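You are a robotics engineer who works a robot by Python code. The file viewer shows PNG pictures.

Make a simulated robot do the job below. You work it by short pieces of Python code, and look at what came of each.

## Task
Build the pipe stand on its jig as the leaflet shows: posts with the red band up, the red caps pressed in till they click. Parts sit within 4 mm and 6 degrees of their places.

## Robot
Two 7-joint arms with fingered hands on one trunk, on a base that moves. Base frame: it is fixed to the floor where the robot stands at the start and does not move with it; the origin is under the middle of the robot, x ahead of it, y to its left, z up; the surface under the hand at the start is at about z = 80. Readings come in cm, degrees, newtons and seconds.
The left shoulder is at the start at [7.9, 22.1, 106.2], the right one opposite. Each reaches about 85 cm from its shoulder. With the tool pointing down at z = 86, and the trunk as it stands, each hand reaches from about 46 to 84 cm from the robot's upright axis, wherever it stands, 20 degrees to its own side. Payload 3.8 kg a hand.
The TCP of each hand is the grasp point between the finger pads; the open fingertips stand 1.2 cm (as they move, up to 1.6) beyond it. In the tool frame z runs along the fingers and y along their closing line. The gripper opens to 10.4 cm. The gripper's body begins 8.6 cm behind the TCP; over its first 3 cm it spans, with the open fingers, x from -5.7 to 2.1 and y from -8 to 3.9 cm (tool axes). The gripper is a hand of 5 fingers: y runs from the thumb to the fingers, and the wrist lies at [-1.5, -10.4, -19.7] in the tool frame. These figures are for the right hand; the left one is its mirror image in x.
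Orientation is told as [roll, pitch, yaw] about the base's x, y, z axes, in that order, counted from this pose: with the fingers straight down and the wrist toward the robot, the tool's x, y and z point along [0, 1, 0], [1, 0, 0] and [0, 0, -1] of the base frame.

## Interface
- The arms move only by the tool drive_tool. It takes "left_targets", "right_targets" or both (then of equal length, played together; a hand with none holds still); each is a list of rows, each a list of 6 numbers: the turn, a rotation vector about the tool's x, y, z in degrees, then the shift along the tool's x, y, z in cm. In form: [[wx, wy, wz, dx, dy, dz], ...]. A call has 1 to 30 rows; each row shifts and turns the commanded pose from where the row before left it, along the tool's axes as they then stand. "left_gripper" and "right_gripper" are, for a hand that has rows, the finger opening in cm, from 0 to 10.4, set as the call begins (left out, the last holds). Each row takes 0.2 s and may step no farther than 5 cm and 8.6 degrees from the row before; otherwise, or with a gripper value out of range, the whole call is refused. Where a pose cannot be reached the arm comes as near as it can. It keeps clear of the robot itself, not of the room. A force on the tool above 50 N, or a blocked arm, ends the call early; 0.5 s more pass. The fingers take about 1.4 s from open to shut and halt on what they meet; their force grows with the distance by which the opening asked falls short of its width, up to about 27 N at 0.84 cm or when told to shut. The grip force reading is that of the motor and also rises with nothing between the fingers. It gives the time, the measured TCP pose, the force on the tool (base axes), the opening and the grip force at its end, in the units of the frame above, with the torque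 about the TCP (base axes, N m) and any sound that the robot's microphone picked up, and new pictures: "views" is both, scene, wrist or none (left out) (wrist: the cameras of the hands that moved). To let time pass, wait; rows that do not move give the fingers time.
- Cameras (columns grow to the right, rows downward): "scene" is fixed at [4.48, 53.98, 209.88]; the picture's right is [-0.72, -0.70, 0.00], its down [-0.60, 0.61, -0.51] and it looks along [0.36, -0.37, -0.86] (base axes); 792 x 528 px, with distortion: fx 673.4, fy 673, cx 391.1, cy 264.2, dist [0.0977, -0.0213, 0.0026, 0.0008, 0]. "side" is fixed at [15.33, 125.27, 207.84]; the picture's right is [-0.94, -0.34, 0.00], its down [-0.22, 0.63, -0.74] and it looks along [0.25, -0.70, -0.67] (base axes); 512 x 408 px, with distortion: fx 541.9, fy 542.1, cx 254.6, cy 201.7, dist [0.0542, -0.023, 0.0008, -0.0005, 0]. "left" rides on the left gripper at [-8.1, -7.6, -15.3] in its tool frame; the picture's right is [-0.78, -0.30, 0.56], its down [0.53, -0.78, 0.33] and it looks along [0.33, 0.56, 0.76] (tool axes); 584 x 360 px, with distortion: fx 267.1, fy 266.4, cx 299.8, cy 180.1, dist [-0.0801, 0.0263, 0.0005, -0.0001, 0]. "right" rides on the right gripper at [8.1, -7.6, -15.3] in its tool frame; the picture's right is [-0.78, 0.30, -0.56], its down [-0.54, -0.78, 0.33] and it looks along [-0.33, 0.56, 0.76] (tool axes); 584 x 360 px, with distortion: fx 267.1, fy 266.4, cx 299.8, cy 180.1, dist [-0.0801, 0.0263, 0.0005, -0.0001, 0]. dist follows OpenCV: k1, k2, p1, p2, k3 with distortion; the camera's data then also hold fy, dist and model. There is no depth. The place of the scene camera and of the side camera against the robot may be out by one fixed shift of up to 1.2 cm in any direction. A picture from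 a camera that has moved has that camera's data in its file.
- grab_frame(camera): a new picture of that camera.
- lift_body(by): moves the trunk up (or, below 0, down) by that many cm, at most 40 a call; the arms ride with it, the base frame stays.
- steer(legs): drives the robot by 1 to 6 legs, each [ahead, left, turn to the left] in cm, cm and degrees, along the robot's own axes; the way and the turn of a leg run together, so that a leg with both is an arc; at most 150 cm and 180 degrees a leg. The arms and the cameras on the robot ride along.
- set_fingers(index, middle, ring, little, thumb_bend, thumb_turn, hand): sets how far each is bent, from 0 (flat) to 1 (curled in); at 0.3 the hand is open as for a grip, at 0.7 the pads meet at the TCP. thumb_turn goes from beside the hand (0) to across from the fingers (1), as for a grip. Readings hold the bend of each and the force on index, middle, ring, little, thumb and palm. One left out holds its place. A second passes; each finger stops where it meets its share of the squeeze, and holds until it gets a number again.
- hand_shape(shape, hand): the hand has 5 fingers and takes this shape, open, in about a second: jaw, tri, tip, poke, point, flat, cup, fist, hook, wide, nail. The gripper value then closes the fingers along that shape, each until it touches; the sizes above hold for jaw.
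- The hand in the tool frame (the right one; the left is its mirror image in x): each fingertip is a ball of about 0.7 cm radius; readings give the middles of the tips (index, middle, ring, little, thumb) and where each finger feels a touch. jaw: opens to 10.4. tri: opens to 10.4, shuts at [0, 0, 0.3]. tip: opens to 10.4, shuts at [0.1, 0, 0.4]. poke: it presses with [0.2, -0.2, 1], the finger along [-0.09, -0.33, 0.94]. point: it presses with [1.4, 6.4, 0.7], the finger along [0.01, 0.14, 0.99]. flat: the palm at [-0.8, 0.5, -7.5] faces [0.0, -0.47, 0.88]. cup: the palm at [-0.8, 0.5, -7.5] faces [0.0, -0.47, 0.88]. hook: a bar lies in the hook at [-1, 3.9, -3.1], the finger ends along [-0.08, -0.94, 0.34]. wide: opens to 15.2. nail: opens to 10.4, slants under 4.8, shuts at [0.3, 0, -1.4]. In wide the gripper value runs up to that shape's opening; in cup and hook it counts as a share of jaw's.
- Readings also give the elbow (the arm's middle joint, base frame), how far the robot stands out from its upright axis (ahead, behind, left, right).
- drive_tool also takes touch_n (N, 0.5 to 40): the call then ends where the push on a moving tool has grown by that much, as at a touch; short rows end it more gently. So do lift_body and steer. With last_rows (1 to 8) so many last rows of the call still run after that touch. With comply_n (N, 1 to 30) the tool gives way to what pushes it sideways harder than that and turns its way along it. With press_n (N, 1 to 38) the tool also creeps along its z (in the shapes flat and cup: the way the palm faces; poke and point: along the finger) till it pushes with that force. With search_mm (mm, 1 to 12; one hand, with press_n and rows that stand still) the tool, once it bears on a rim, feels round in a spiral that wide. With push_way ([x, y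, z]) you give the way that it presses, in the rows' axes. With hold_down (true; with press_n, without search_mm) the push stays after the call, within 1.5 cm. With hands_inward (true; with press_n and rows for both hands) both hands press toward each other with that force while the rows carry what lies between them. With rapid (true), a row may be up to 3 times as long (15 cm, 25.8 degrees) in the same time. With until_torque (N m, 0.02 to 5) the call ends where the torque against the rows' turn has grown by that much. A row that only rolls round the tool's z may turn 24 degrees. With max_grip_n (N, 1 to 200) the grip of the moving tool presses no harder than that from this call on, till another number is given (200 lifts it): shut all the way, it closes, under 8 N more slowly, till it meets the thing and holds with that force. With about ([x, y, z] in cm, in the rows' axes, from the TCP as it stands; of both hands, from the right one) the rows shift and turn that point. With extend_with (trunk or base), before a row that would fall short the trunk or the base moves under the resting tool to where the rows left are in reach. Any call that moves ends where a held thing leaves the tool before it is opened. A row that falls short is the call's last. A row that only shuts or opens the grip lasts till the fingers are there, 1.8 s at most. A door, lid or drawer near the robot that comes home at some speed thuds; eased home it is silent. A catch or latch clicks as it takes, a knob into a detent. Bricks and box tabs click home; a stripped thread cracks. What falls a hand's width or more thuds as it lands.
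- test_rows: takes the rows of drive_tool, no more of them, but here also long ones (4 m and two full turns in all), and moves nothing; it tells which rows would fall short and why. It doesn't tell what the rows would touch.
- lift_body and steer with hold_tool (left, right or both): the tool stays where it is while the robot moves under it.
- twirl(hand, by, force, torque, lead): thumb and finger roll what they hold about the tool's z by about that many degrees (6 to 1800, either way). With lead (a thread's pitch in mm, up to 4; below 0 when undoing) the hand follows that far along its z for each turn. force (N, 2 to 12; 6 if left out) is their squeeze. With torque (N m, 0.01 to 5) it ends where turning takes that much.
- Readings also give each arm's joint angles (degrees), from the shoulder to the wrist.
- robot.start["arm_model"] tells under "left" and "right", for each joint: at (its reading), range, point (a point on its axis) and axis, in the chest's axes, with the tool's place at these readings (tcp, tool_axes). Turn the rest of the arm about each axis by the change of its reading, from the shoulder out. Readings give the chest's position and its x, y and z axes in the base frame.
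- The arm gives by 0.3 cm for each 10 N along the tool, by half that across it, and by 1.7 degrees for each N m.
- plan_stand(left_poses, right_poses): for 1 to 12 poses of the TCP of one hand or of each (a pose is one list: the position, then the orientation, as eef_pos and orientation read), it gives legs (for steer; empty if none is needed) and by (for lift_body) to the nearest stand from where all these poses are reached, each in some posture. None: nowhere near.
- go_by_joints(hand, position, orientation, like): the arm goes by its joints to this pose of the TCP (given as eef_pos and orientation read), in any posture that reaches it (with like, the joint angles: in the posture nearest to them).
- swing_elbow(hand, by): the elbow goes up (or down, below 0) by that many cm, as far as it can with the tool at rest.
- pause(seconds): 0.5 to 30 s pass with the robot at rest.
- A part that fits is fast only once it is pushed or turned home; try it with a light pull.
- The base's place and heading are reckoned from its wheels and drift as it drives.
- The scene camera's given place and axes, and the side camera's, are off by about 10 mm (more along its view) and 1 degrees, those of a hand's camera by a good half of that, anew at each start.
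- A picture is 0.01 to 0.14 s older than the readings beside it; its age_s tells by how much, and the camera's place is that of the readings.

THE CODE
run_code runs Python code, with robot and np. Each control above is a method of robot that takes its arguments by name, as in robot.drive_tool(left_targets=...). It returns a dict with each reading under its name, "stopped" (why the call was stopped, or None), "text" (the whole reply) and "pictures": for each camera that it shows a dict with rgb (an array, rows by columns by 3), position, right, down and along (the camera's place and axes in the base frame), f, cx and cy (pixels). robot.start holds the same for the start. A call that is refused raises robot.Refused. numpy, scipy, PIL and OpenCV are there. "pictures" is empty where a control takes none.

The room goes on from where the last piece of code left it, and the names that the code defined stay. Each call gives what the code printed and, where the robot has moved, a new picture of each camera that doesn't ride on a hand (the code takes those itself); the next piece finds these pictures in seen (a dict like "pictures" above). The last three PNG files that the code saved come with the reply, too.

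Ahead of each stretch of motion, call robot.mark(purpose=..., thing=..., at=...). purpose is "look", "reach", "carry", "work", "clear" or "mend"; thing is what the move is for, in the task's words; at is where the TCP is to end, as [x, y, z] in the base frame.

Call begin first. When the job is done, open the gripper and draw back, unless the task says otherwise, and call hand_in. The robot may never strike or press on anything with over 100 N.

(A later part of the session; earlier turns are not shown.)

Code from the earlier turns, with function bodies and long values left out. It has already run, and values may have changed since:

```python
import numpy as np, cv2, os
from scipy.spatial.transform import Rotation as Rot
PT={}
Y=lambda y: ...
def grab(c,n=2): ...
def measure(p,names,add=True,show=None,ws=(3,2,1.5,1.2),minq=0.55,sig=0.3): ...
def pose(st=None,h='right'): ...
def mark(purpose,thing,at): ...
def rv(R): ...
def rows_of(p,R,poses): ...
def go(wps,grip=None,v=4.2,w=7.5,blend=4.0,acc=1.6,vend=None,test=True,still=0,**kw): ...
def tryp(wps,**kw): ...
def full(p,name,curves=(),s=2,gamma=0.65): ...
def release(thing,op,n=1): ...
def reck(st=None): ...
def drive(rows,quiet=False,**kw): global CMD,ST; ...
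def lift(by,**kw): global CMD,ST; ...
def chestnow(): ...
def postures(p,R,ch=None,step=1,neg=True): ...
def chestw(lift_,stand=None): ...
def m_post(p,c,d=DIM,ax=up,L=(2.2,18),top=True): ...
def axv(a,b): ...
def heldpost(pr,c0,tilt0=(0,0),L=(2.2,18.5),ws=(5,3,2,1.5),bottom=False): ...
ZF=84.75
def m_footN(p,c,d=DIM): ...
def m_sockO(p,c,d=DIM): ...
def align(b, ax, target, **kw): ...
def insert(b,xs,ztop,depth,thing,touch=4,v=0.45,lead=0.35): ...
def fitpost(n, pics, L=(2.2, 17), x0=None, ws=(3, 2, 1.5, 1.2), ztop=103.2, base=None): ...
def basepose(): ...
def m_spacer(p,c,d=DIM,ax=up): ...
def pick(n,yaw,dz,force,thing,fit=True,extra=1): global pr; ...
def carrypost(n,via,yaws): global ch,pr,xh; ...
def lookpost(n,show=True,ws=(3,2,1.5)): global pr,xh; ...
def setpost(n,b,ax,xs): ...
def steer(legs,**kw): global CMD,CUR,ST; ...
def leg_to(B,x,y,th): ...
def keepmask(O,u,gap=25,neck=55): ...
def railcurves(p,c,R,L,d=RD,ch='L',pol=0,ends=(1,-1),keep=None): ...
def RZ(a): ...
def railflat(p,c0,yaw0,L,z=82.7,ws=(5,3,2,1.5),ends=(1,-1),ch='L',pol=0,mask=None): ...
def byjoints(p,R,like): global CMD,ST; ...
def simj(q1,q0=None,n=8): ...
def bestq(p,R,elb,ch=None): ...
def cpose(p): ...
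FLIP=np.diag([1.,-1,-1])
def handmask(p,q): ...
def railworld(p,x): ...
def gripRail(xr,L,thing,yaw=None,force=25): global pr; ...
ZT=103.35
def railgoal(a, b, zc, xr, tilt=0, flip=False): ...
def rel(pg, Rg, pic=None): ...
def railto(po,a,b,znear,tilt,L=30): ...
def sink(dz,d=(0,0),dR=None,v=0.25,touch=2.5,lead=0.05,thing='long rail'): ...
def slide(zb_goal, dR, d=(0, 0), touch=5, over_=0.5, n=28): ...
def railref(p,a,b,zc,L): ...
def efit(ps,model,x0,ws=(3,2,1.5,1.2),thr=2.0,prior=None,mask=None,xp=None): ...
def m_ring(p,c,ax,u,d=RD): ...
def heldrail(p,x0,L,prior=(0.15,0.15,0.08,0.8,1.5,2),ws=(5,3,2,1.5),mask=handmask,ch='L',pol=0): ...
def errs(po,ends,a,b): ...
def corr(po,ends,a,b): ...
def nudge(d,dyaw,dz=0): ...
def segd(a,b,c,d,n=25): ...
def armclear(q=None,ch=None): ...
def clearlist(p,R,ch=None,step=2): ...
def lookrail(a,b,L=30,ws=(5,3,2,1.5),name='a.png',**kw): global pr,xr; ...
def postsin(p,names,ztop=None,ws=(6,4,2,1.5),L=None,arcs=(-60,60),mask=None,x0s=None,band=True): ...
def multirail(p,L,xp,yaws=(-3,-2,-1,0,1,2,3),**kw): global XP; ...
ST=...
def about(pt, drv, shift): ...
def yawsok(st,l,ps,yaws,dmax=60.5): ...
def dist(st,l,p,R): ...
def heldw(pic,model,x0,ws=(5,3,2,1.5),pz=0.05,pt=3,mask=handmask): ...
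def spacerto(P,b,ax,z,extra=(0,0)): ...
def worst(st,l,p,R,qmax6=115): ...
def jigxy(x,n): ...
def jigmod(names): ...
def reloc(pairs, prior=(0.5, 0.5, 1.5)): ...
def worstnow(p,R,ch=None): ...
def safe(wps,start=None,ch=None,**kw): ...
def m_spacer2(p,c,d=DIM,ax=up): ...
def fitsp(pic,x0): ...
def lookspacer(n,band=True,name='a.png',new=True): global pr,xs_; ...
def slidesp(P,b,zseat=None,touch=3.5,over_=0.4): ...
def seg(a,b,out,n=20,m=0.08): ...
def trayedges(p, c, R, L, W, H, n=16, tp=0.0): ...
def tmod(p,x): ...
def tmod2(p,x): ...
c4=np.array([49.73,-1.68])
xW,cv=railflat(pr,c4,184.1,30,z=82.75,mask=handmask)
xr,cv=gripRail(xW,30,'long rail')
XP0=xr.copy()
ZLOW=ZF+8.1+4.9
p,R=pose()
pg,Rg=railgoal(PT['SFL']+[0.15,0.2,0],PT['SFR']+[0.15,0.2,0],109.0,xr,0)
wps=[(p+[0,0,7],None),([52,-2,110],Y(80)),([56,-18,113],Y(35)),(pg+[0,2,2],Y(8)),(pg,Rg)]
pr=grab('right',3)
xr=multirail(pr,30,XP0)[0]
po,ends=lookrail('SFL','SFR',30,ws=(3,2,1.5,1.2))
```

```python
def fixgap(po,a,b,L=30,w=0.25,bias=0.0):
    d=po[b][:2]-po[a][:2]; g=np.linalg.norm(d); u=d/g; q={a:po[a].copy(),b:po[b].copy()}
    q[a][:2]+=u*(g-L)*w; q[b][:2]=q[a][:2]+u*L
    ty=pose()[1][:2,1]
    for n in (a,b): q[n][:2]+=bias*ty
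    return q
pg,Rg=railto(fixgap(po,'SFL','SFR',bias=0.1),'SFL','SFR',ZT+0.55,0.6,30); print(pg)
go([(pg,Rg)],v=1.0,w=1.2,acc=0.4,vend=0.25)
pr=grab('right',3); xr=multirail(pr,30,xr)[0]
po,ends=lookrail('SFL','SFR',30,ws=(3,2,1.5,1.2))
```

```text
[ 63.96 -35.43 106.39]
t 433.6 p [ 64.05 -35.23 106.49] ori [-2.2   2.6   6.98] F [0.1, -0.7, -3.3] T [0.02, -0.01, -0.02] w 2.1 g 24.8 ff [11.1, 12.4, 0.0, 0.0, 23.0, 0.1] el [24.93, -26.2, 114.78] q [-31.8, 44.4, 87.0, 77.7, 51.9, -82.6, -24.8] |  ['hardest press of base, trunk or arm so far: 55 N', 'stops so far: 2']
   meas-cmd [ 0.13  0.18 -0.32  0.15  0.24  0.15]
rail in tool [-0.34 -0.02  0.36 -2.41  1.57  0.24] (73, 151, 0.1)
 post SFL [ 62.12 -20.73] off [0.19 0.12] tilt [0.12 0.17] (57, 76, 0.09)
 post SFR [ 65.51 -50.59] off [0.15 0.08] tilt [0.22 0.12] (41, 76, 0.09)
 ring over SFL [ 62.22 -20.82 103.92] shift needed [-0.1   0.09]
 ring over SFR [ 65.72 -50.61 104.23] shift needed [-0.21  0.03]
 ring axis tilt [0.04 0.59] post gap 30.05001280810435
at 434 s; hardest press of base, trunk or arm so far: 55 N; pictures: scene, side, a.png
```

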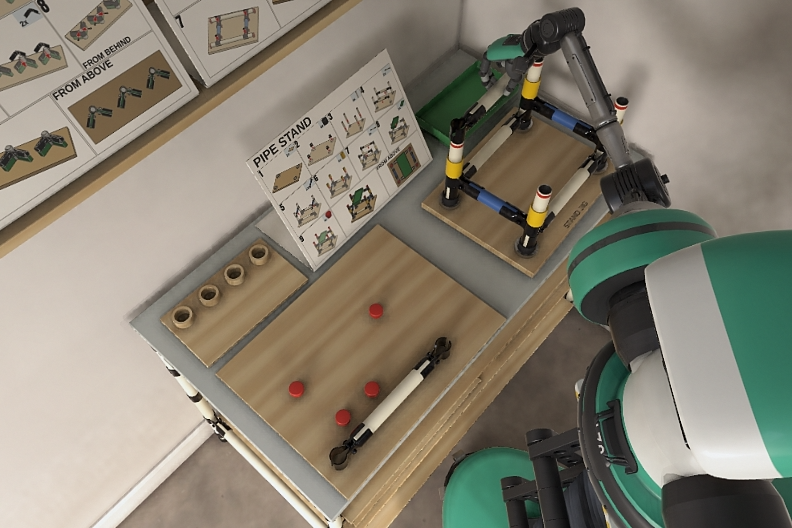

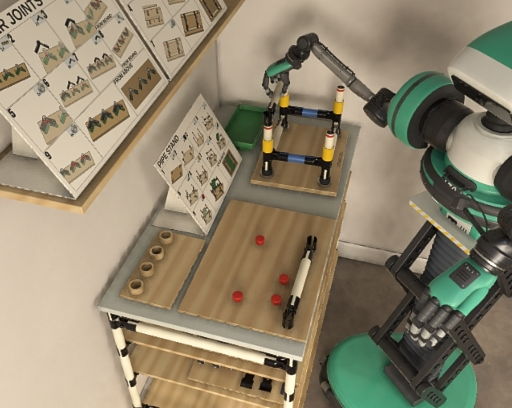

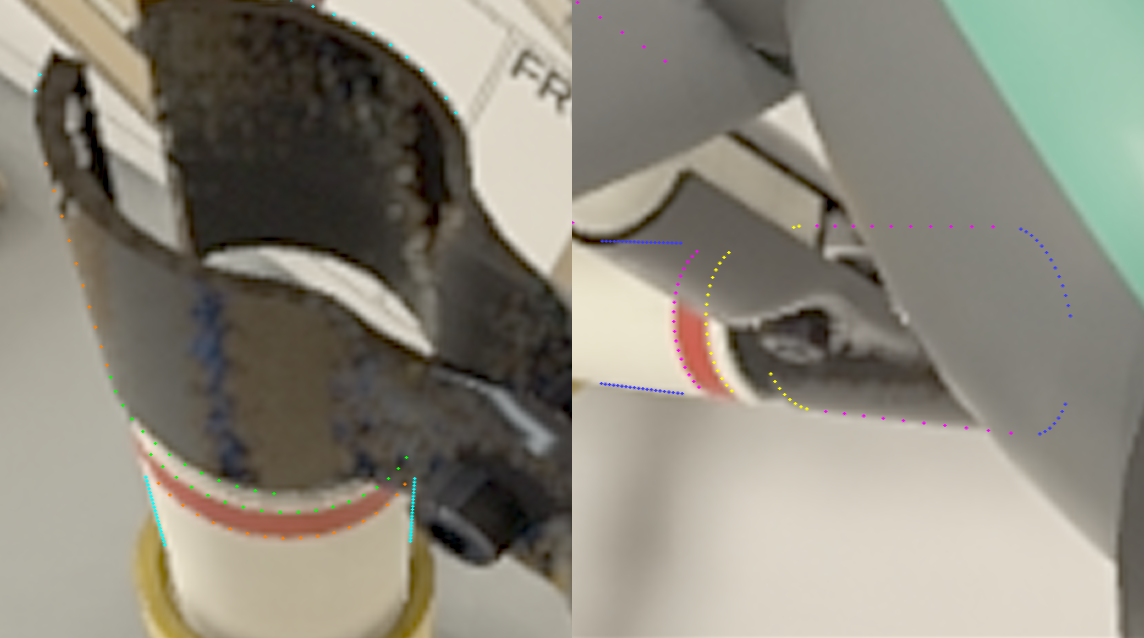

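```python
def sink2(dz,d=(0,0),dR=(0,0,0),touch=2.5,step=0.14):
    p,R=pose(); R2=Rot.from_rotvec(dR,degrees=True).as_matrix()@R; n=int(np.ceil(dz/step))
    poses=[(p+np.r_[np.array(d)*min(1,(k+1)/2),-dz*(k+1)/n],R2) for k in range(n)]
    drive(rows_of(p,R,poses),touch_n=touch); print('sank',p[2]-pose()[0][2])
sink2(1.9,(-0.04,0.07))
pr=grab('right',3); xr=multirail(pr,30,xr)[0]
po,ends=lookrail('SFL','SFR',30,ws=(3,2,1.5,1.2),band=False)
```

```text
t 436.7 p [ 63.88 -35.22 104.68] ori [-2.2   2.6   6.98] F [-0.5, -0.6, -4.4] T [0.02, 0.0, 0.02] w 2.1 g 24.6 ff [11.0, 12.3, 0.0, 0.1, 23.1, 0.0] el [24.38, -25.63, 114.45] q [-30.9, 42.8, 85.3, 77.5, 51.5, -80.5, -25.5] |  ['hardest press of base, trunk or arm so far: 55 N', 'stops so far: 2']
   meas-cmd [-0.02  0.12 -0.22  0.15  0.24  0.15]
sank 1.809999999999988
rail in tool [-0.33 -0.02  0.42 -2.78  1.49  0.41] (78, 152, 0.1)
 post SFL [ 62.3  -20.13] off [0.37 0.72] tilt [-0.41  0.25] (16, 40, 0.3)
 post SFR [ 65.7  -50.54] off [0.34 0.13] tilt [-0.1  -0.04] (20, 40, 0.09)
 ring over SFL [ 62.26 -20.55 101.9 ] shift needed [0.04 0.42]
 ring over SFR [ 65.75 -50.34 102.27] shift needed [-0.05 -0.19]
 ring axis tilt [-0.45  0.65] post gap 30.600735801206124
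at 437 s; hardest press of base, trunk or arm so far: 55 N; pictures: scene, side, a.png
```

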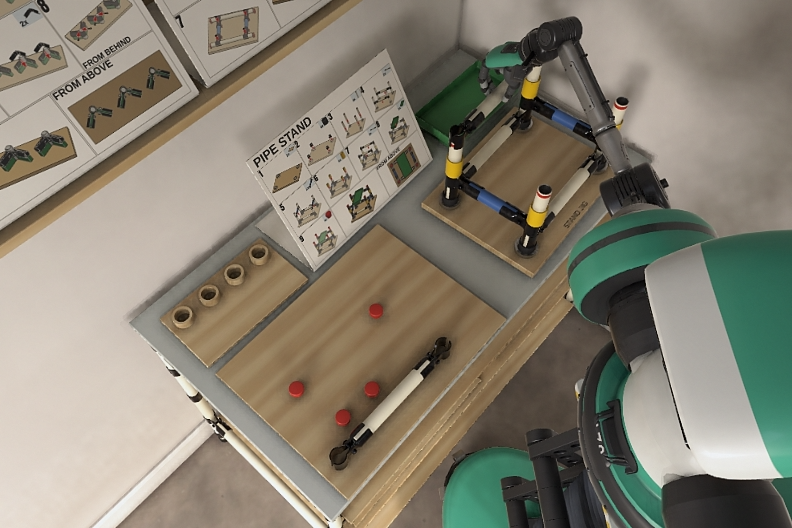

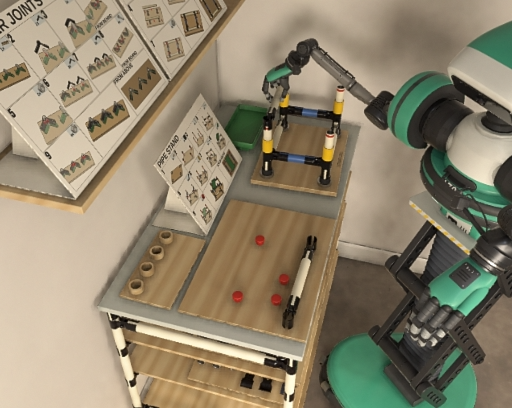

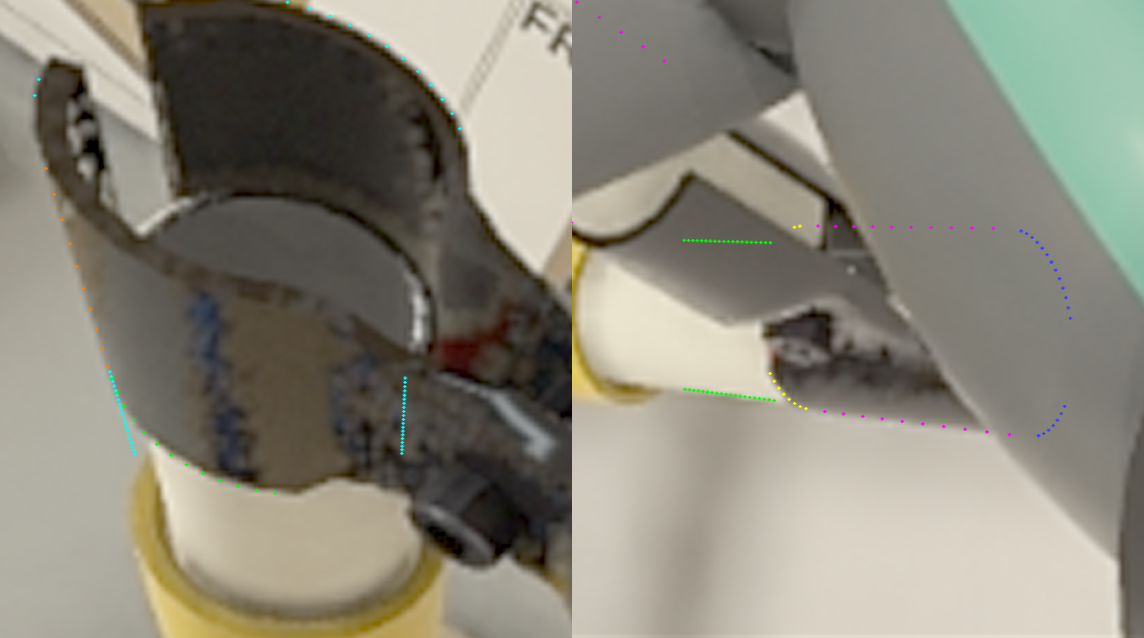

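```python
slide(ZLOW,[0.6,0.3,0],(-0.05,0),over_=0.6,n=13)
pr=grab('right',2); full(pr,'a.png'); print(armclear())
```

```text
t 439.9 p [ 64.07 -35.2  100.28] ori [-1.4   2.6   7.08] F [-0.3, 0.5, -3.2] T [-0.03, 0.03, 0.0] w 2.09 g 23.8 ff [11.2, 12.6, 0.0, 0.0, 23.8, 0.0] el [24.11, -25.04, 113.35] q [-28.8, 40.6, 82.2, 74.3, 51.3, -75.9, -28.1] | stopped in row 13 (right hand): the force on the tool changed by as much as was asked; the ['hardest press of base, trunk or arm so far: 55 N', 'stops so far: 2']
underside now 97.68786666060745
[17.6  16.9   8.8  17.98]
at 440 s; hardest press of base, trunk or arm so far: 55 N; pictures: scene, side, a.png
```

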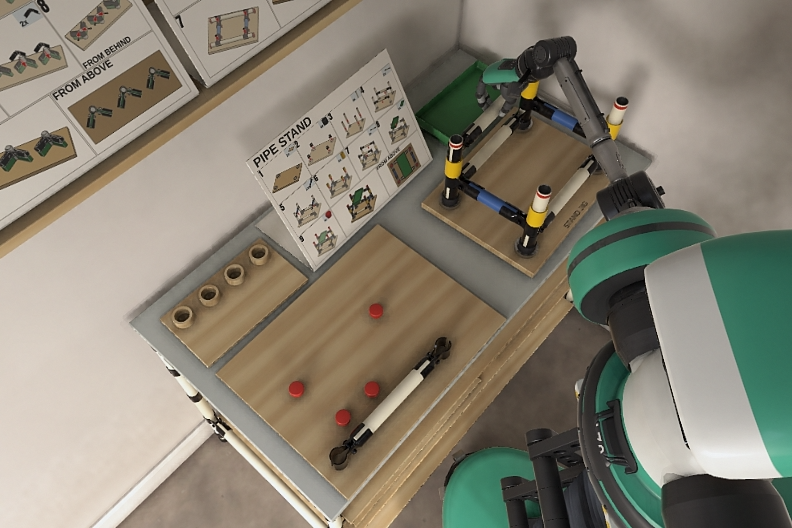

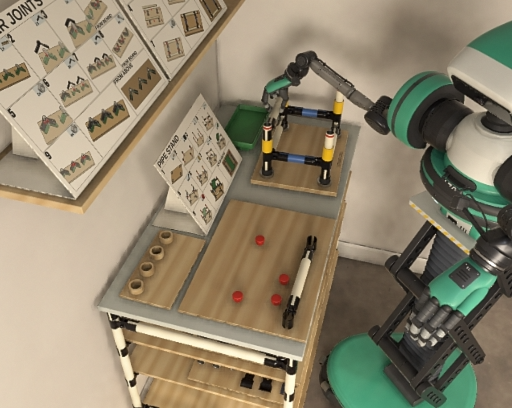

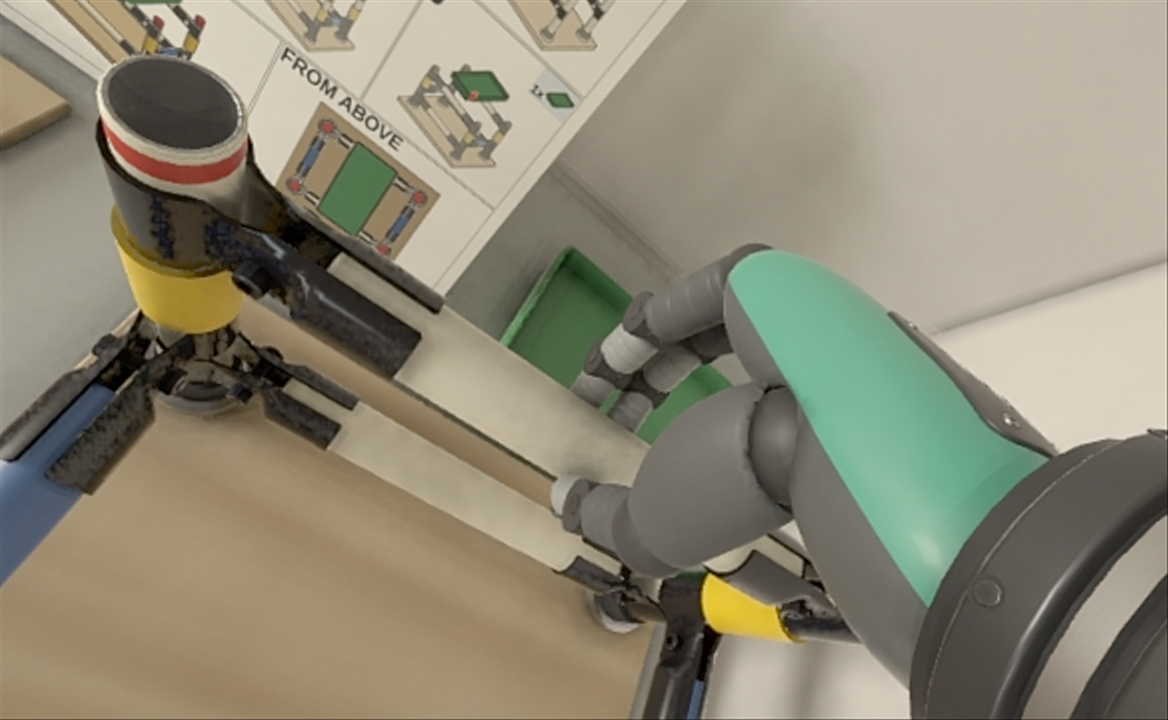

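```python
p=release('long rail',4.6,2)
p,R=pose(); c1=np.array([36.6,23.05])
wps=[(np.r_[p[:2],107.5],None),([62,-12,108],Y(5)),([52,12,95],Y(4)),(np.r_[c1+[1,-1],89],Y(3)),(np.r_[c1,87.5],Y(2.85))]
safe(wps+[(np.r_[c1,83.1],None)],blend=5); print(tryp(wps+[(np.r_[c1,83.1],None)],blend=5))
clearlist(np.r_[c1,83.1],Y(2.85),step=2)
```

```text
worst elbow clearance [4, 4, 4, 5, 6, 6, 6, 7, 8, 9, 9, 9, 9, 7, 6, 5, 5, 4, 5, 6, 7, 7]
22 every row is in reach
every row is in reach
right fingertips at the last pose, as now bent (base frame): [[40.1, 22.9, 82.9], [40.1, 21.2, 82.9], [36.5, 19.5, 88.8], [36.4, 18.4, 89.5], [34.0, 22.0, 83.0]]
 d 38.7
    [  89   32 -143  114   37  -76  155] [ 43   7 128] clear 29.8
    [  80   40 -132  114   31  -81  147] [ 43   3 125] clear 24.8
    [  69   46 -119  114   25  -85  139] [ 43  -1 121] clear 19.7
    [  54   50 -102  114   18  -89  130] [ 42  -4 118] clear 14.8
    [ 37  50 -84 114  11 -91 121] [ 39  -7 114] clear 10.5
    [ 22  48 -66 114   3 -92 111] [ 36  -9 111] clear 7.6
    [  9  42 -51 114  -5 -92 102] [ 32 -11 108] clear 6.8
    [ -1  35 -40 114 -12 -91  92] [ 28 -12 106] clear 8.6
    [ -8  26 -30 114 -19 -88  83] [ 23 -12 104] clear 12.3
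    [-13  17 -23 114 -26 -85  74] [ 18 -11 103] clear 16.9
    [-16   7 -16 114 -32 -80  66] [ 13  -9 102] clear 21.9
    [-19  -4 -11 114 -38 -74  58] [  9  -7 103] clear 27.0
    [-20 -14  -5 114 -43 -68  50] [  5  -4 104] clear 31.9
at 442 s; hardest press of base, trunk or arm so far: 55 N; pictures: scene, side
```

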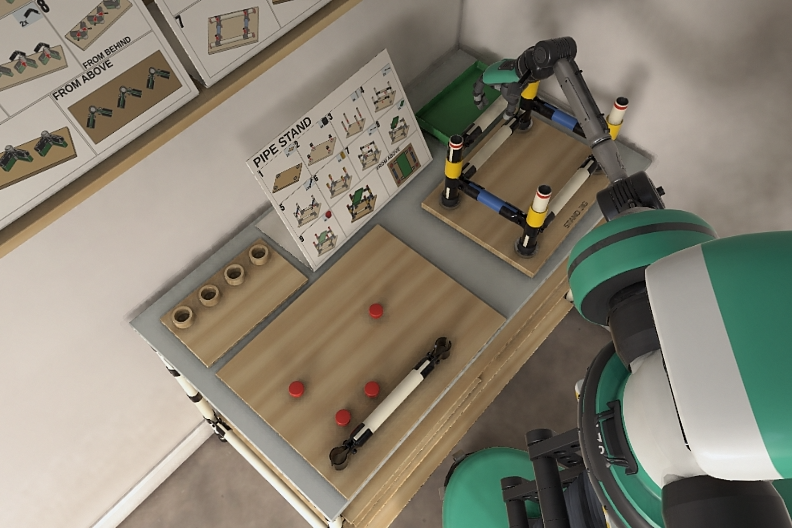

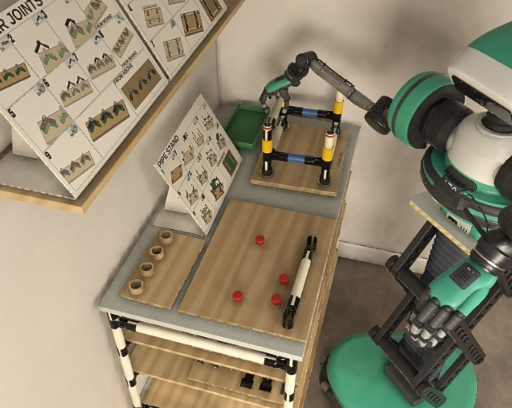

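```python
mark('clear','long rail',np.r_[p[:2],105])
go([(np.r_[p[:2],105],None)],v=3,acc=1.2,vend=2.5)
wps=[([63.5,-30,108.5],Y(6)),([61.5,-12,108],Y(5)),([52,12,95],Y(4)),(np.r_[c1+[1,-1],89],Y(3)),(np.r_[c1,87.5],Y(2.85))]
mark('reach','long rail',np.r_[c1,83.1])
go(wps,grip=3.9,acc=2.2,vend=1.0,blend=5); print(armclear())
pr=grab('right',3); xW,cv=railflat(pr,c1,92.85,30,z=82.75,mask=handmask); print(xW,efit.q)
o=measure(pr,['C1','C2','C3','C4'],add=False,ws=(5,3,2,1.5),minq=0.3); full(pr,'a.png',cv); print(ST['right_fingertips'])
```

```text
t 443.1 p [ 63.88 -35.11 105.2 ] ori [-1.5   2.4   6.98] F [-0.2, -0.1, -0.3] T [0.05, 0.0, -0.04] w 4.65 g 0.0 ff [0.0, 0.1, 0.0, 0.0, 0.1, 0.0] el [24.81, -25.64, 114.59] q [-30.5, 43.5, 86.0, 77.1, 51.7, -81.5, -25.6] |  ['hardest press of base, trunk or arm so far: 55 N', 'stops so far: 2']
   meas-cmd [-0.21  0.1   0.12 -0.08 -0.21 -0.1 ]
t 447.6 p [36.66 23.12 87.52] ori [ 0.1  -0.2   2.78] F [0.1, 1.1, 0.1] T [0.03, -0.01, 0.0] w 3.84 g 0.1 ff [0.0, 0.0, 0.0, 0.0, 0.0, 0.0] el [15.89, -10.43, 102.41] q [-13.8, 12.5, -19.4, 121.6, -28.0, -89.2, 66.4] |  ['hardest press of base, trunk or arm so far: 55 N', 'stops so far: 2']
   meas-cmd [ 0.02  0.19 -0.04  0.02 -0.41 -0.16]
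[37.69 54.5  18.88 42.29]
[36.66 22.96 93.14] (90, 151, 0.2)
  right C1 [51.77 34.84] d [-0.16 -0.01] (26, 48, 0.18) 
  right C2 [41.11 32.19] d [-0.04 -0.  ] (28, 48, 0.1) 
  right C3 [41.3  24.38] d [-0.03  0.13] (23, 48, 0.15) 
  right C4 [53.29 11.68] d [0. 0.] (0, 48, None) BAD
[[0.87, 2.67, 0.46], [-0.93, 2.58, 0.39], [-2.46, -0.67, -5.6], [-3.62, -0.78, -6.17], [-0.02, -2.73, 0.27]]
at 448 s; hardest press of base, trunk or arm so far: 55 N; pictures: scene, side, a.png
```

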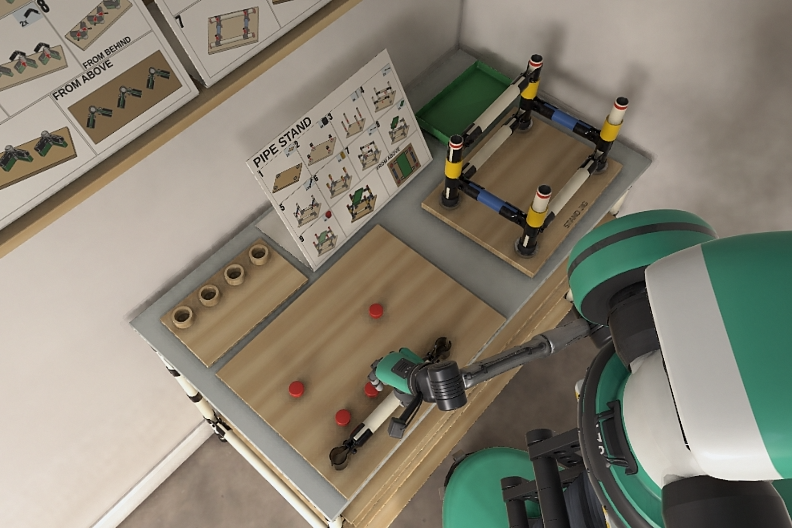

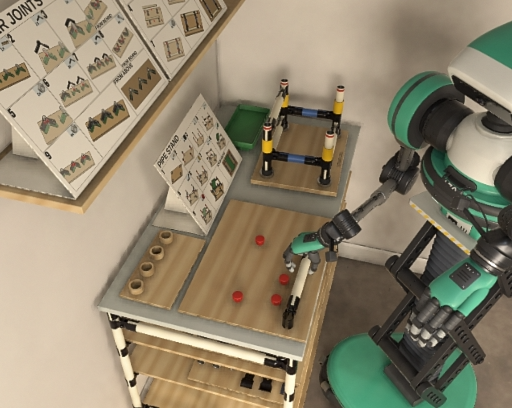

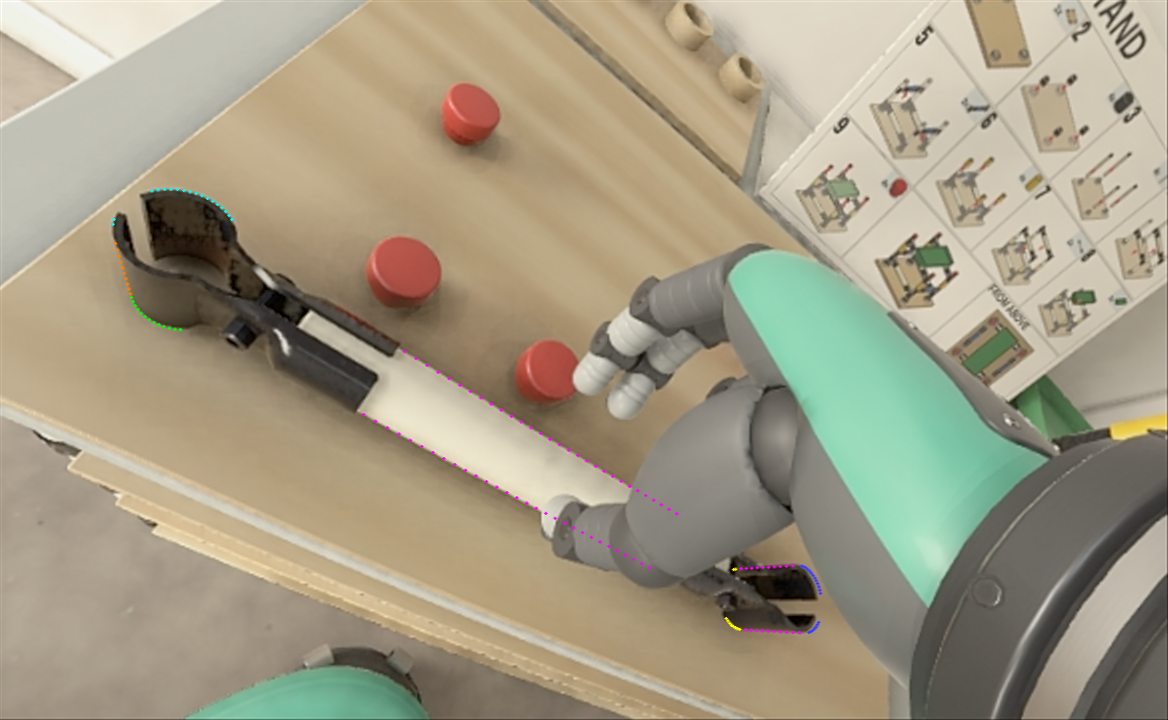

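```python
yaw=xW[2]-90; tgt=np.array([xW[0]-0.08,xW[1]-0.15,82.75+0.35]); mark('reach','long rail',tgt)
go([(tgt,Y(yaw))],grip=3.5,v=1.3,acc=0.8,vend=0.4)
f=np.linalg.norm(ST['right_wrist_force']); assert f<4,f
drive([[0]*6],right_gripper=0,max_grip_n=25); print(ST['right_fingertips'])
pr=grab('right',3); t,Rc=cpose(pr); XP=None
x0=np.r_[Rc.T@(np.array([xW[0],xW[1],82.75])-t),rv(Rc.T@RZ(xW[2])@FLIP)]
xr,cv=heldrail(pr,x0,30,prior=(0.3,0.3,0.03,0.3,0.1,2)); print('rail in tool',x0,xr,efit.q); XP=xr.copy(); XP0=xr.copy()
o=measure(pr,['C2','C3'],add=False,ws=(5,3,2,1.5),minq=0.2); full(pr,'a.png',cv)
p,R=pose()
pg,Rg=railgoal(PT['SNL']+[0.1,0.0,0],PT['SNR']+[0.1,0.1,0],109.0,xr,0)
wps=[(p+[0.5,0,7],None),([53,12,103],Y(4)),([56,-5,112.5],Y(5)),([49,-28,112.5],Y(6)),(pg+[0.5,1.5,2],Y(6.5)),(pg,Rg)]
safe(wps+[(pg-[0,0,10],None)],blend=6); print(tryp(wps+[(pg-[0,0,10],None)],blend=6))
```

```text
t 448.9 p [36.56 22.8  83.  ] ori [-0.4   0.3   3.28] F [0.2, -0.4, 0.0] T [-0.01, 0.02, 0.02] w 3.53 g 0.0 ff [0.0, 0.0, 0.1, 0.1, 0.0, 0.0] el [15.1, -10.74, 102.62] q [-15.0, 12.4, -19.6, 114.6, -28.5, -82.4, 69.6] |  ['hardest press of base, trunk or arm so far: 55 N', 'stops so far: 2']
   meas-cmd [ 0.04  0.18 -0.14 -0.39 -0.11 -0.02]
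t 450.4 p [36.5  22.84 82.74] ori [-0.5   0.4   3.18] F [0.0, 1.3, 0.4] T [0.01, 0.01, 0.01] w 2.08 g 24.5 ff [11.8, 10.9, 0.0, 0.0, 22.5, 0.0] el [15.1, -10.74, 102.62] q [-15.0, 12.4, -19.6, 114.5, -28.5, -82.3, 69.6] |  ['hardest press of base, trunk or arm so far: 55 N', 'stops so far: 2']
   meas-cmd [-0.02  0.22 -0.4  -0.49 -0.02 -0.12]
[[0.91, 1.75, 0.4], [-0.85, 1.74, 0.32], [-2.46, -0.65, -6.15], [-3.55, -0.82, -6.71], [-0.02, -1.82, 0.37]]
rail in tool [ 0.09  0.15 -0.02 -0.29  0.38  0.3 ] [ 0.2   0.09  0.01 -0.3   0.32  0.31] (80, 152, 0.11)
  right C2 [41.18 32.26] d [0.03 0.06] (29, 48, 0.09) 
  right C3 [41.56 24.42] d [0.23 0.17] (17, 48, 0.1) 
worst elbow clearance [7, 6, 6, 5, 4, 4, 5, 5, 6, 7, 8, 8, 9, 9, 10, 10, 11, 11, 10, 13, 15, 13, 11, 5, 5]
25 every row is in reach
every row is in reach
right fingertips at the last pose, as now bent (base frame): [[42.9, -38.8, 98.5], [43.1, -40.6, 98.6], [40.7, -42.4, 105.1], [40.7, -43.5, 105.7], [39.4, -40.0, 98.7]]
at 450 s; hardest press of base, trunk or arm so far: 55 N; pictures: scene, side, a.png
```

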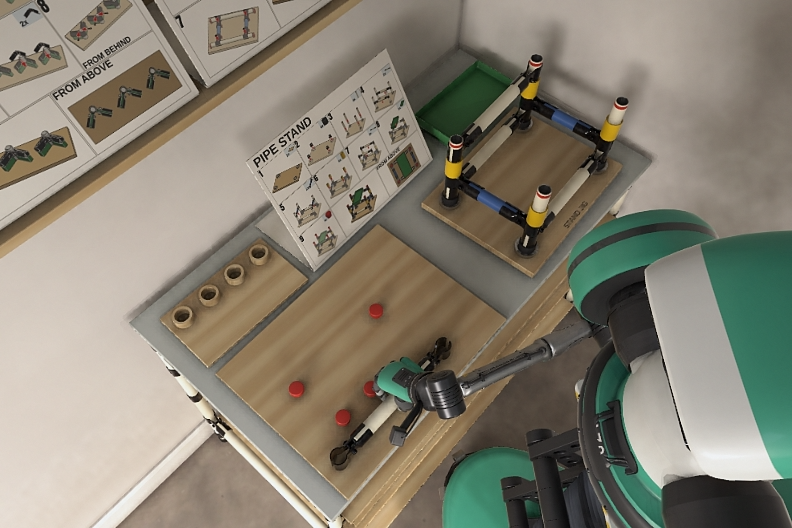

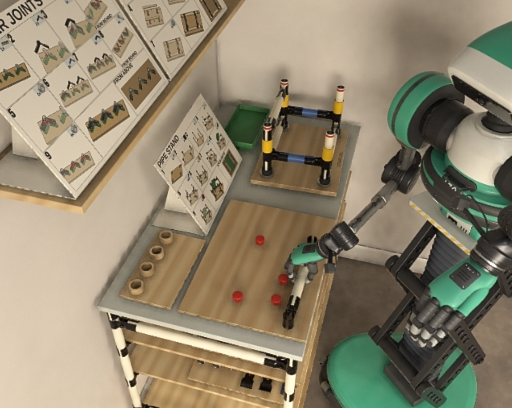

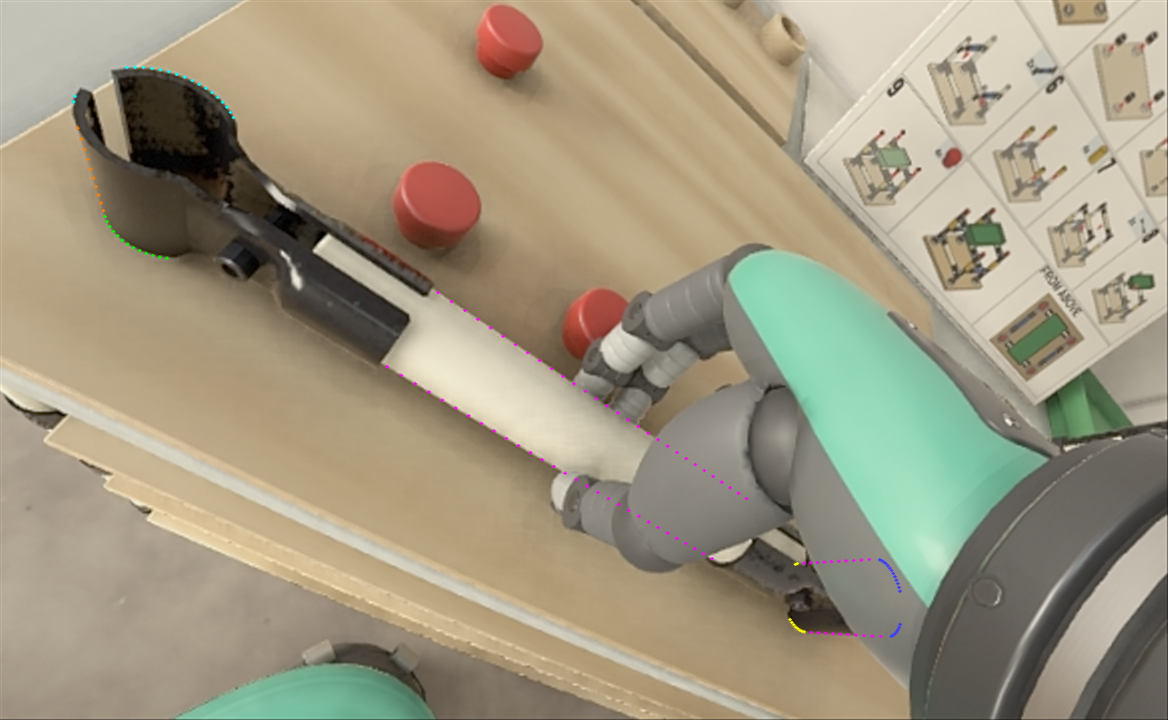

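```python
mark('carry','long rail',np.r_[pg[:2],100.0])
go(wps,blend=6,v=3.8,w=6.5,acc=1.1,vend=0.7); print(armclear())
pr=grab('right',3); xr=multirail(pr,30,XP0+[0,0,0.1,-1,0,0])[0]
po,ends=lookrail('SNL','SNR',30,ws=(3,2,1.5,1.2))
```

```text
t 456.5 p [ 42.89 -38.47 108.7 ] ori [0.   0.6  6.78] F [-1.3, 1.1, -3.8] T [-0.08, -0.01, 0.02] w 1.97 g 24.7 ff [12.4, 10.5, 0.0, 0.1, 22.6, 0.0] el [10.38, -24.13, 110.41] q [-38.3, 15.6, 110.1, 106.4, 64.9, -98.0, -32.7] |  ['hardest press of base, trunk or arm so far: 55 N', 'stops so far: 2']
   meas-cmd [-0.1   0.28 -0.18 -0.2   0.31 -0.22]
[36.33 34.95 21.18 22.86]
rail in tool [ 0.14  0.11  0.07  0.43 -0.14 -2.  ] (72, 152, 0.19)
 post SNL [ 41.32 -23.38] off [ 0.24 -0.13] tilt [0.43 0.21] (65, 76, 0.1)
 post SNR [ 44.63 -53.04] off [0.13 0.04] tilt [-0.01  0.13] (54, 76, 0.09)
 ring over SNL [ 40.65 -23.56 106.56] shift needed [0.67 0.18]
 ring over SNR [ 45.21 -53.21 106.62] shift needed [-0.58  0.17]
 ring axis tilt [0.9  0.26] post gap 29.84260105036701
at 456 s; hardest press of base, trunk or arm so far: 55 N; pictures: scene, side, a.png
```

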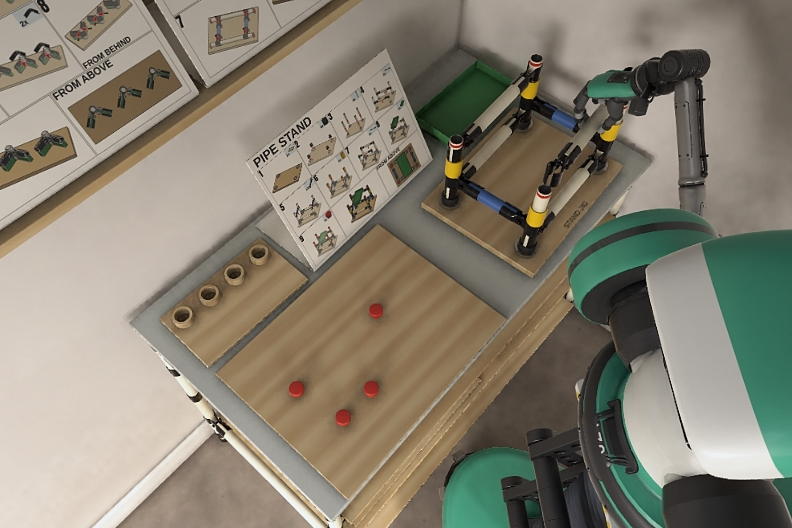

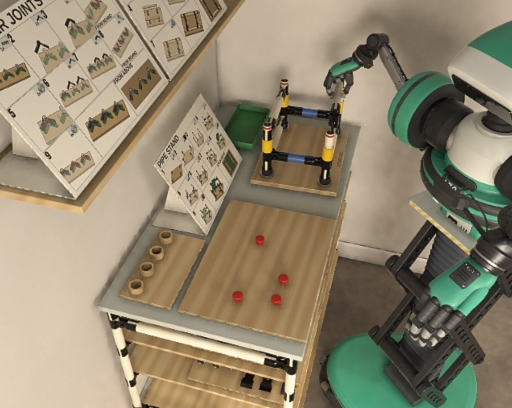

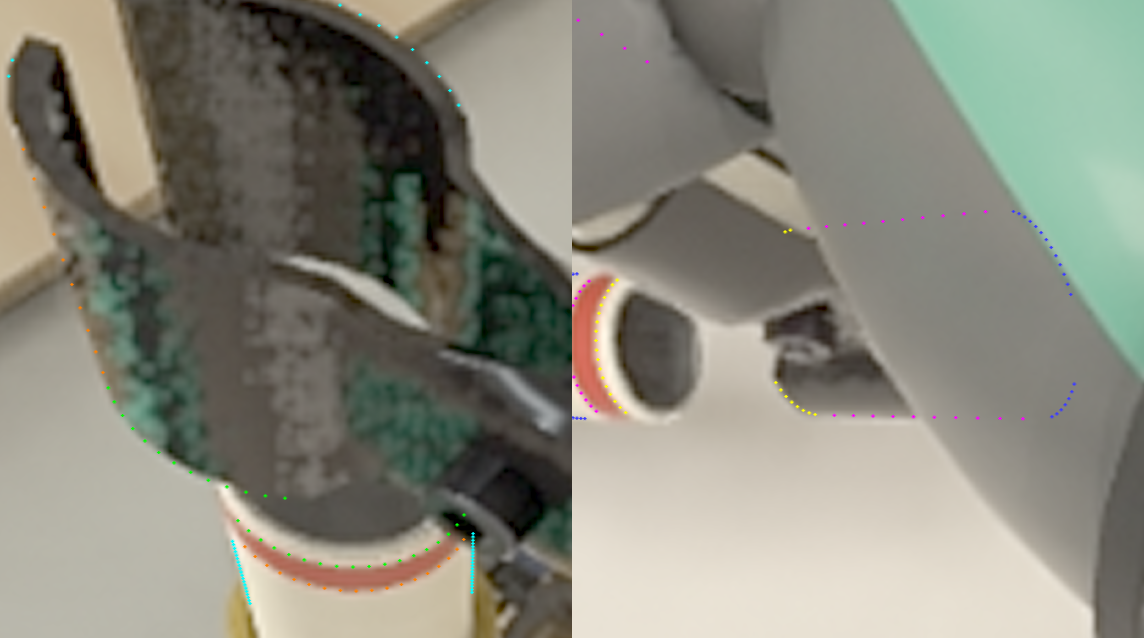

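```python
xr[5]=-0.1
pg,Rg=railto(fixgap(po,'SNL','SNR',bias=0.1),'SNL','SNR',ZT+0.6,0.6,30); print(pg)
go([(pg,Rg)],v=0.8,w=1.0,acc=0.3,vend=0.2)
pr=grab('right',3); xr=multirail(pr,30,xr)[0]
po,ends=lookrail('SNL','SNR',30,ws=(3,2,1.5,1.2))
```

```text
[ 43.   -38.31 106.21]
t 458.0 p [ 43.   -38.49 106.3 ] ori [-0.4  -0.6   6.28] F [0.0, 0.4, -4.4] T [-0.02, 0.03, -0.01] w 1.93 g 25.4 ff [12.8, 10.4, 0.0, 0.1, 23.0, 0.0] el [9.8, -22.65, 109.62] q [-36.1, 12.8, 108.2, 106.7, 63.2, -94.5, -34.8] |  ['hardest press of base, trunk or arm so far: 55 N', 'stops so far: 2']
   meas-cmd [-0.13  0.1  -0.1  -0.12  0.04 -0.24]
rail in tool [ 0.17  0.08  0.09  0.41  0.99 -0.77] (58, 151, 0.19)
 post SNL [ 41.28 -23.35] off [ 0.2 -0.1] tilt [ 0.28 -0.35] (61, 76, 0.09)
 post SNR [ 44.62 -52.87] off [0.11 0.21] tilt [0.15 0.32] (45, 76, 0.2)
 ring over SNL [ 41.22 -23.34 104.19] shift needed [ 0.06 -0.01]
 ring over SNR [ 44.92 -53.11 103.86] shift needed [-0.31  0.25]
 ring axis tilt [ 0.07 -0.63] post gap 29.701963718624558
at 458 s; hardest press of base, trunk or arm so far: 55 N; pictures: scene, side, a.png
```

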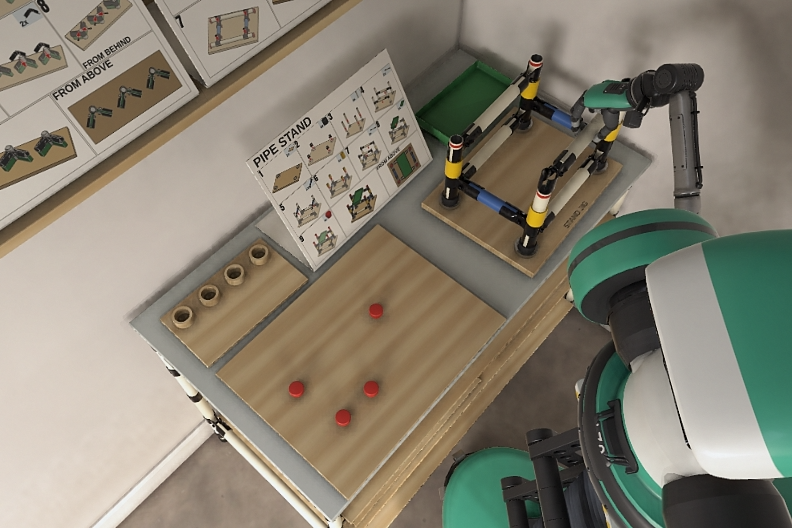

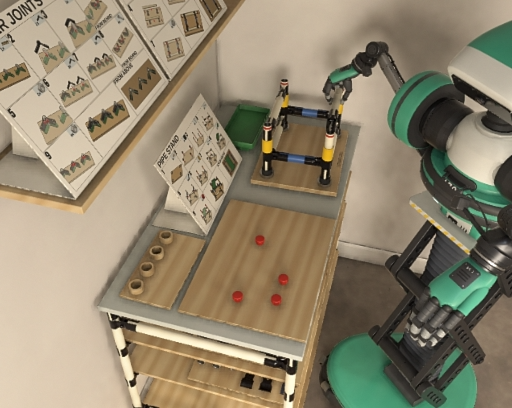

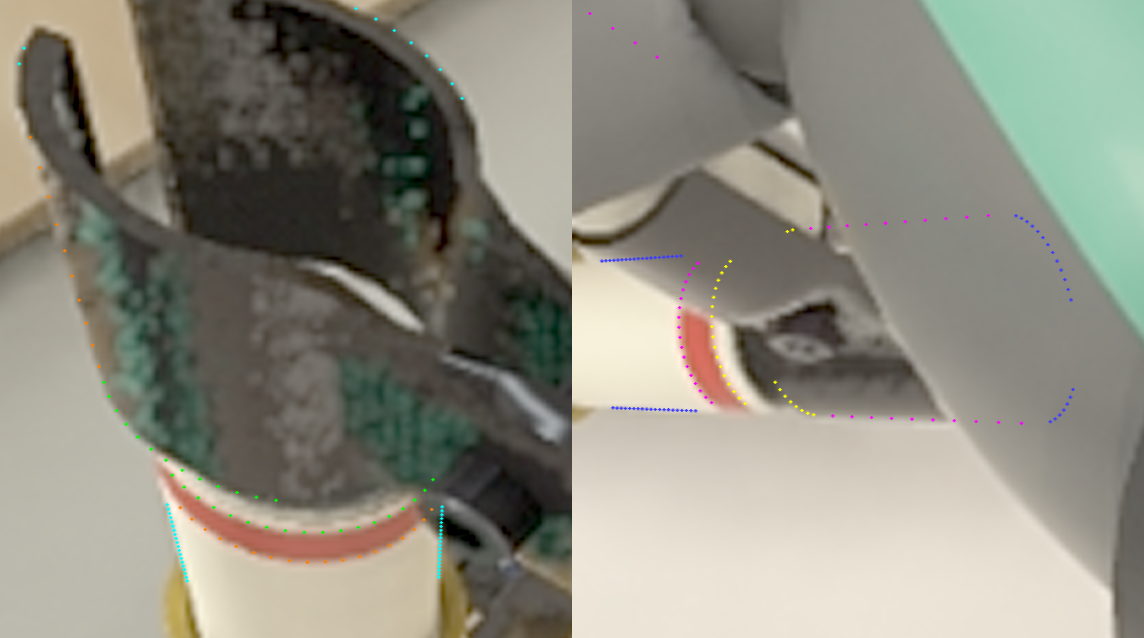

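```python
t,Rc=cpose(pr); cmid=(ends[0]+ends[1])/2
pg,Rg=about(cmid,[-0.95,-0.1,-0.4],[0.0,0.05,-0.1])
go([(pg,Rg)],v=0.2,w=0.35,acc=0.07)
pr=grab('right',3); xr=multirail(pr,30,xr)[0]
po,ends=lookrail('SNL','SNR',30,ws=(3,2,1.5,1.2))
```

```text
t 459.3 p [ 42.92 -38.27 106.26] ori [-1.5  -0.5   5.78] F [0.0, -0.7, -3.8] T [-0.04, 0.04, 0.01] w 1.93 g 25.0 ff [12.9, 10.5, 0.0, 0.0, 23.2, 0.1] el [9.94, -22.21, 109.44] q [-35.8, 11.9, 107.9, 108.2, 62.3, -93.8, -34.6] |  ['hardest press of base, trunk or arm so far: 55 N', 'stops so far: 2']
   meas-cmd [-0.19  0.23 -0.04 -0.27  0.13 -0.35]
rail in tool [ 0.19  0.08  0.09  0.55  1.12 -0.64] (61, 150, 0.13)
 post SNL [ 41.33 -23.31] off [ 0.25 -0.06] tilt [ 0.37 -0.16] (67, 76, 0.1)
 post SNR [ 44.67 -52.9 ] off [0.16 0.18] tilt [0.33 0.18] (41, 76, 0.1)
 ring over SNL [ 41.37 -23.18 103.95] shift needed [-0.04 -0.13]
 ring over SNR [ 44.71 -53.   104.15] shift needed [-0.04  0.1 ]
 ring axis tilt [-0.09  0.36] post gap 29.77113119419102
at 459 s; hardest press of base, trunk or arm so far: 55 N; pictures: scene, side, a.png
```

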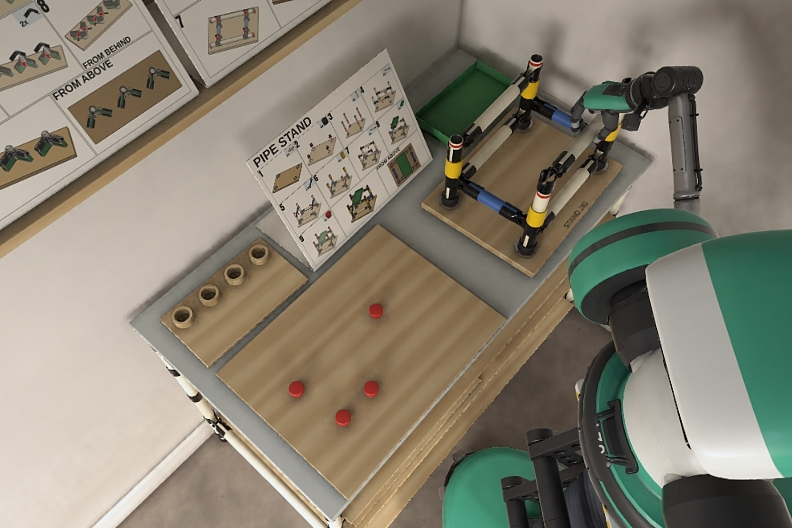

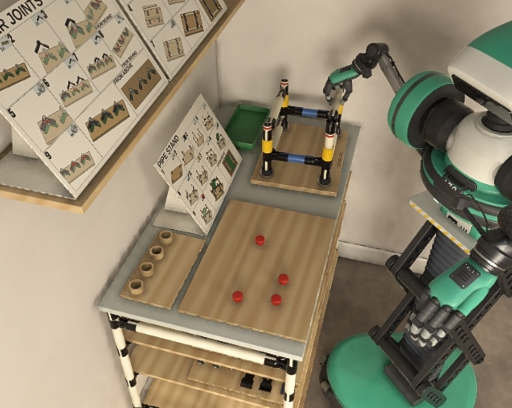

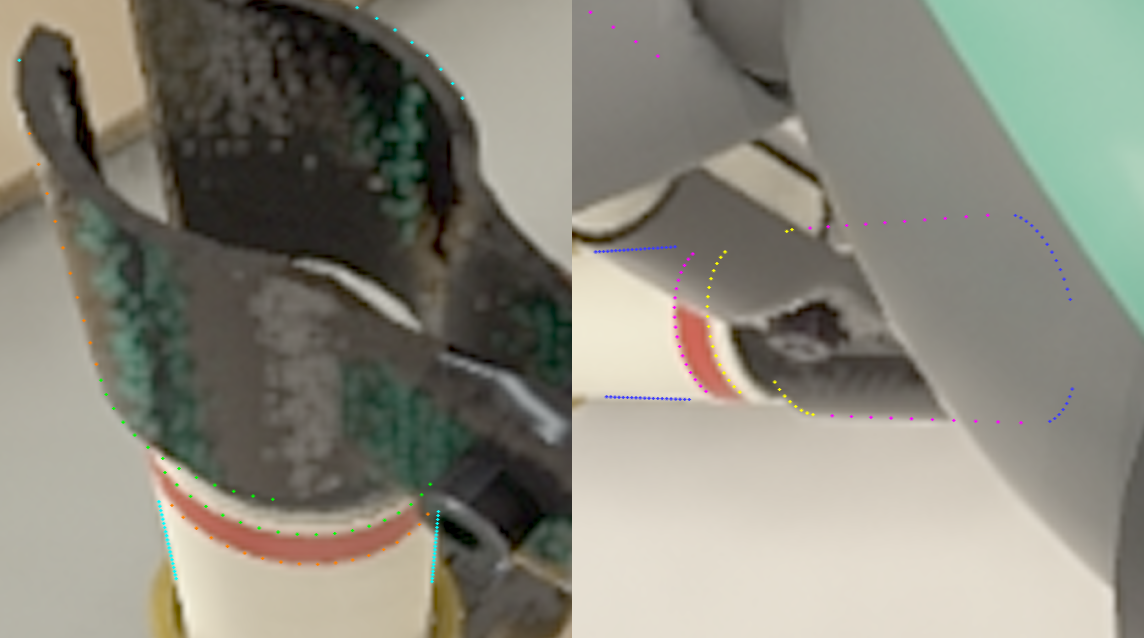

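```python
sink2(1.9,(0.07,-0.09))
pr=grab('right',3); xr=multirail(pr,30,xr)[0]
po,ends=lookrail('SNL','SNR',30,ws=(3,2,1.5,1.2),band=False)
```

```text
t 462.6 p [ 43.02 -38.57 104.74] ori [-1.6  -0.6   5.68] F [-0.3, 0.3, -3.9] T [-0.05, -0.01, 0.01] w 1.93 g 24.5 ff [12.7, 10.5, 0.1, 0.1, 23.3, 0.1] el [9.58, -21.56, 108.78] q [-35.1, 11.0, 106.7, 107.0, 61.5, -91.9, -36.2] | stopped in row 14 (right hand): the force on the tool changed by as much as was asked; the ['hardest press of base, trunk or arm so far: 55 N', 'stops so far: 2']
sank 1.5200000000000102
rail in tool [ 0.23  0.09  0.12  0.42 -1.81 -1.  ] (78, 152, 0.1)
 post SNL [ 41.65 -22.89] off [0.57 0.36] tilt [-0.67  0.43] (15, 40, 0.38)
 post SNR [ 45.18 -54.2 ] off [ 0.67 -1.12] tilt [-0.31 -0.12] (23, 40, 0.19)
 ring over SNL [ 41.45 -23.57 101.62] shift needed [0.2  0.68]
 ring over SNR [ 44.99 -53.3  103.41] shift needed [ 0.19 -0.89]
 ring axis tilt [-0.56  3.36] post gap 31.50499461782185
at 463 s; hardest press of base, trunk or arm so far: 55 N; pictures: scene, side, a.png
```

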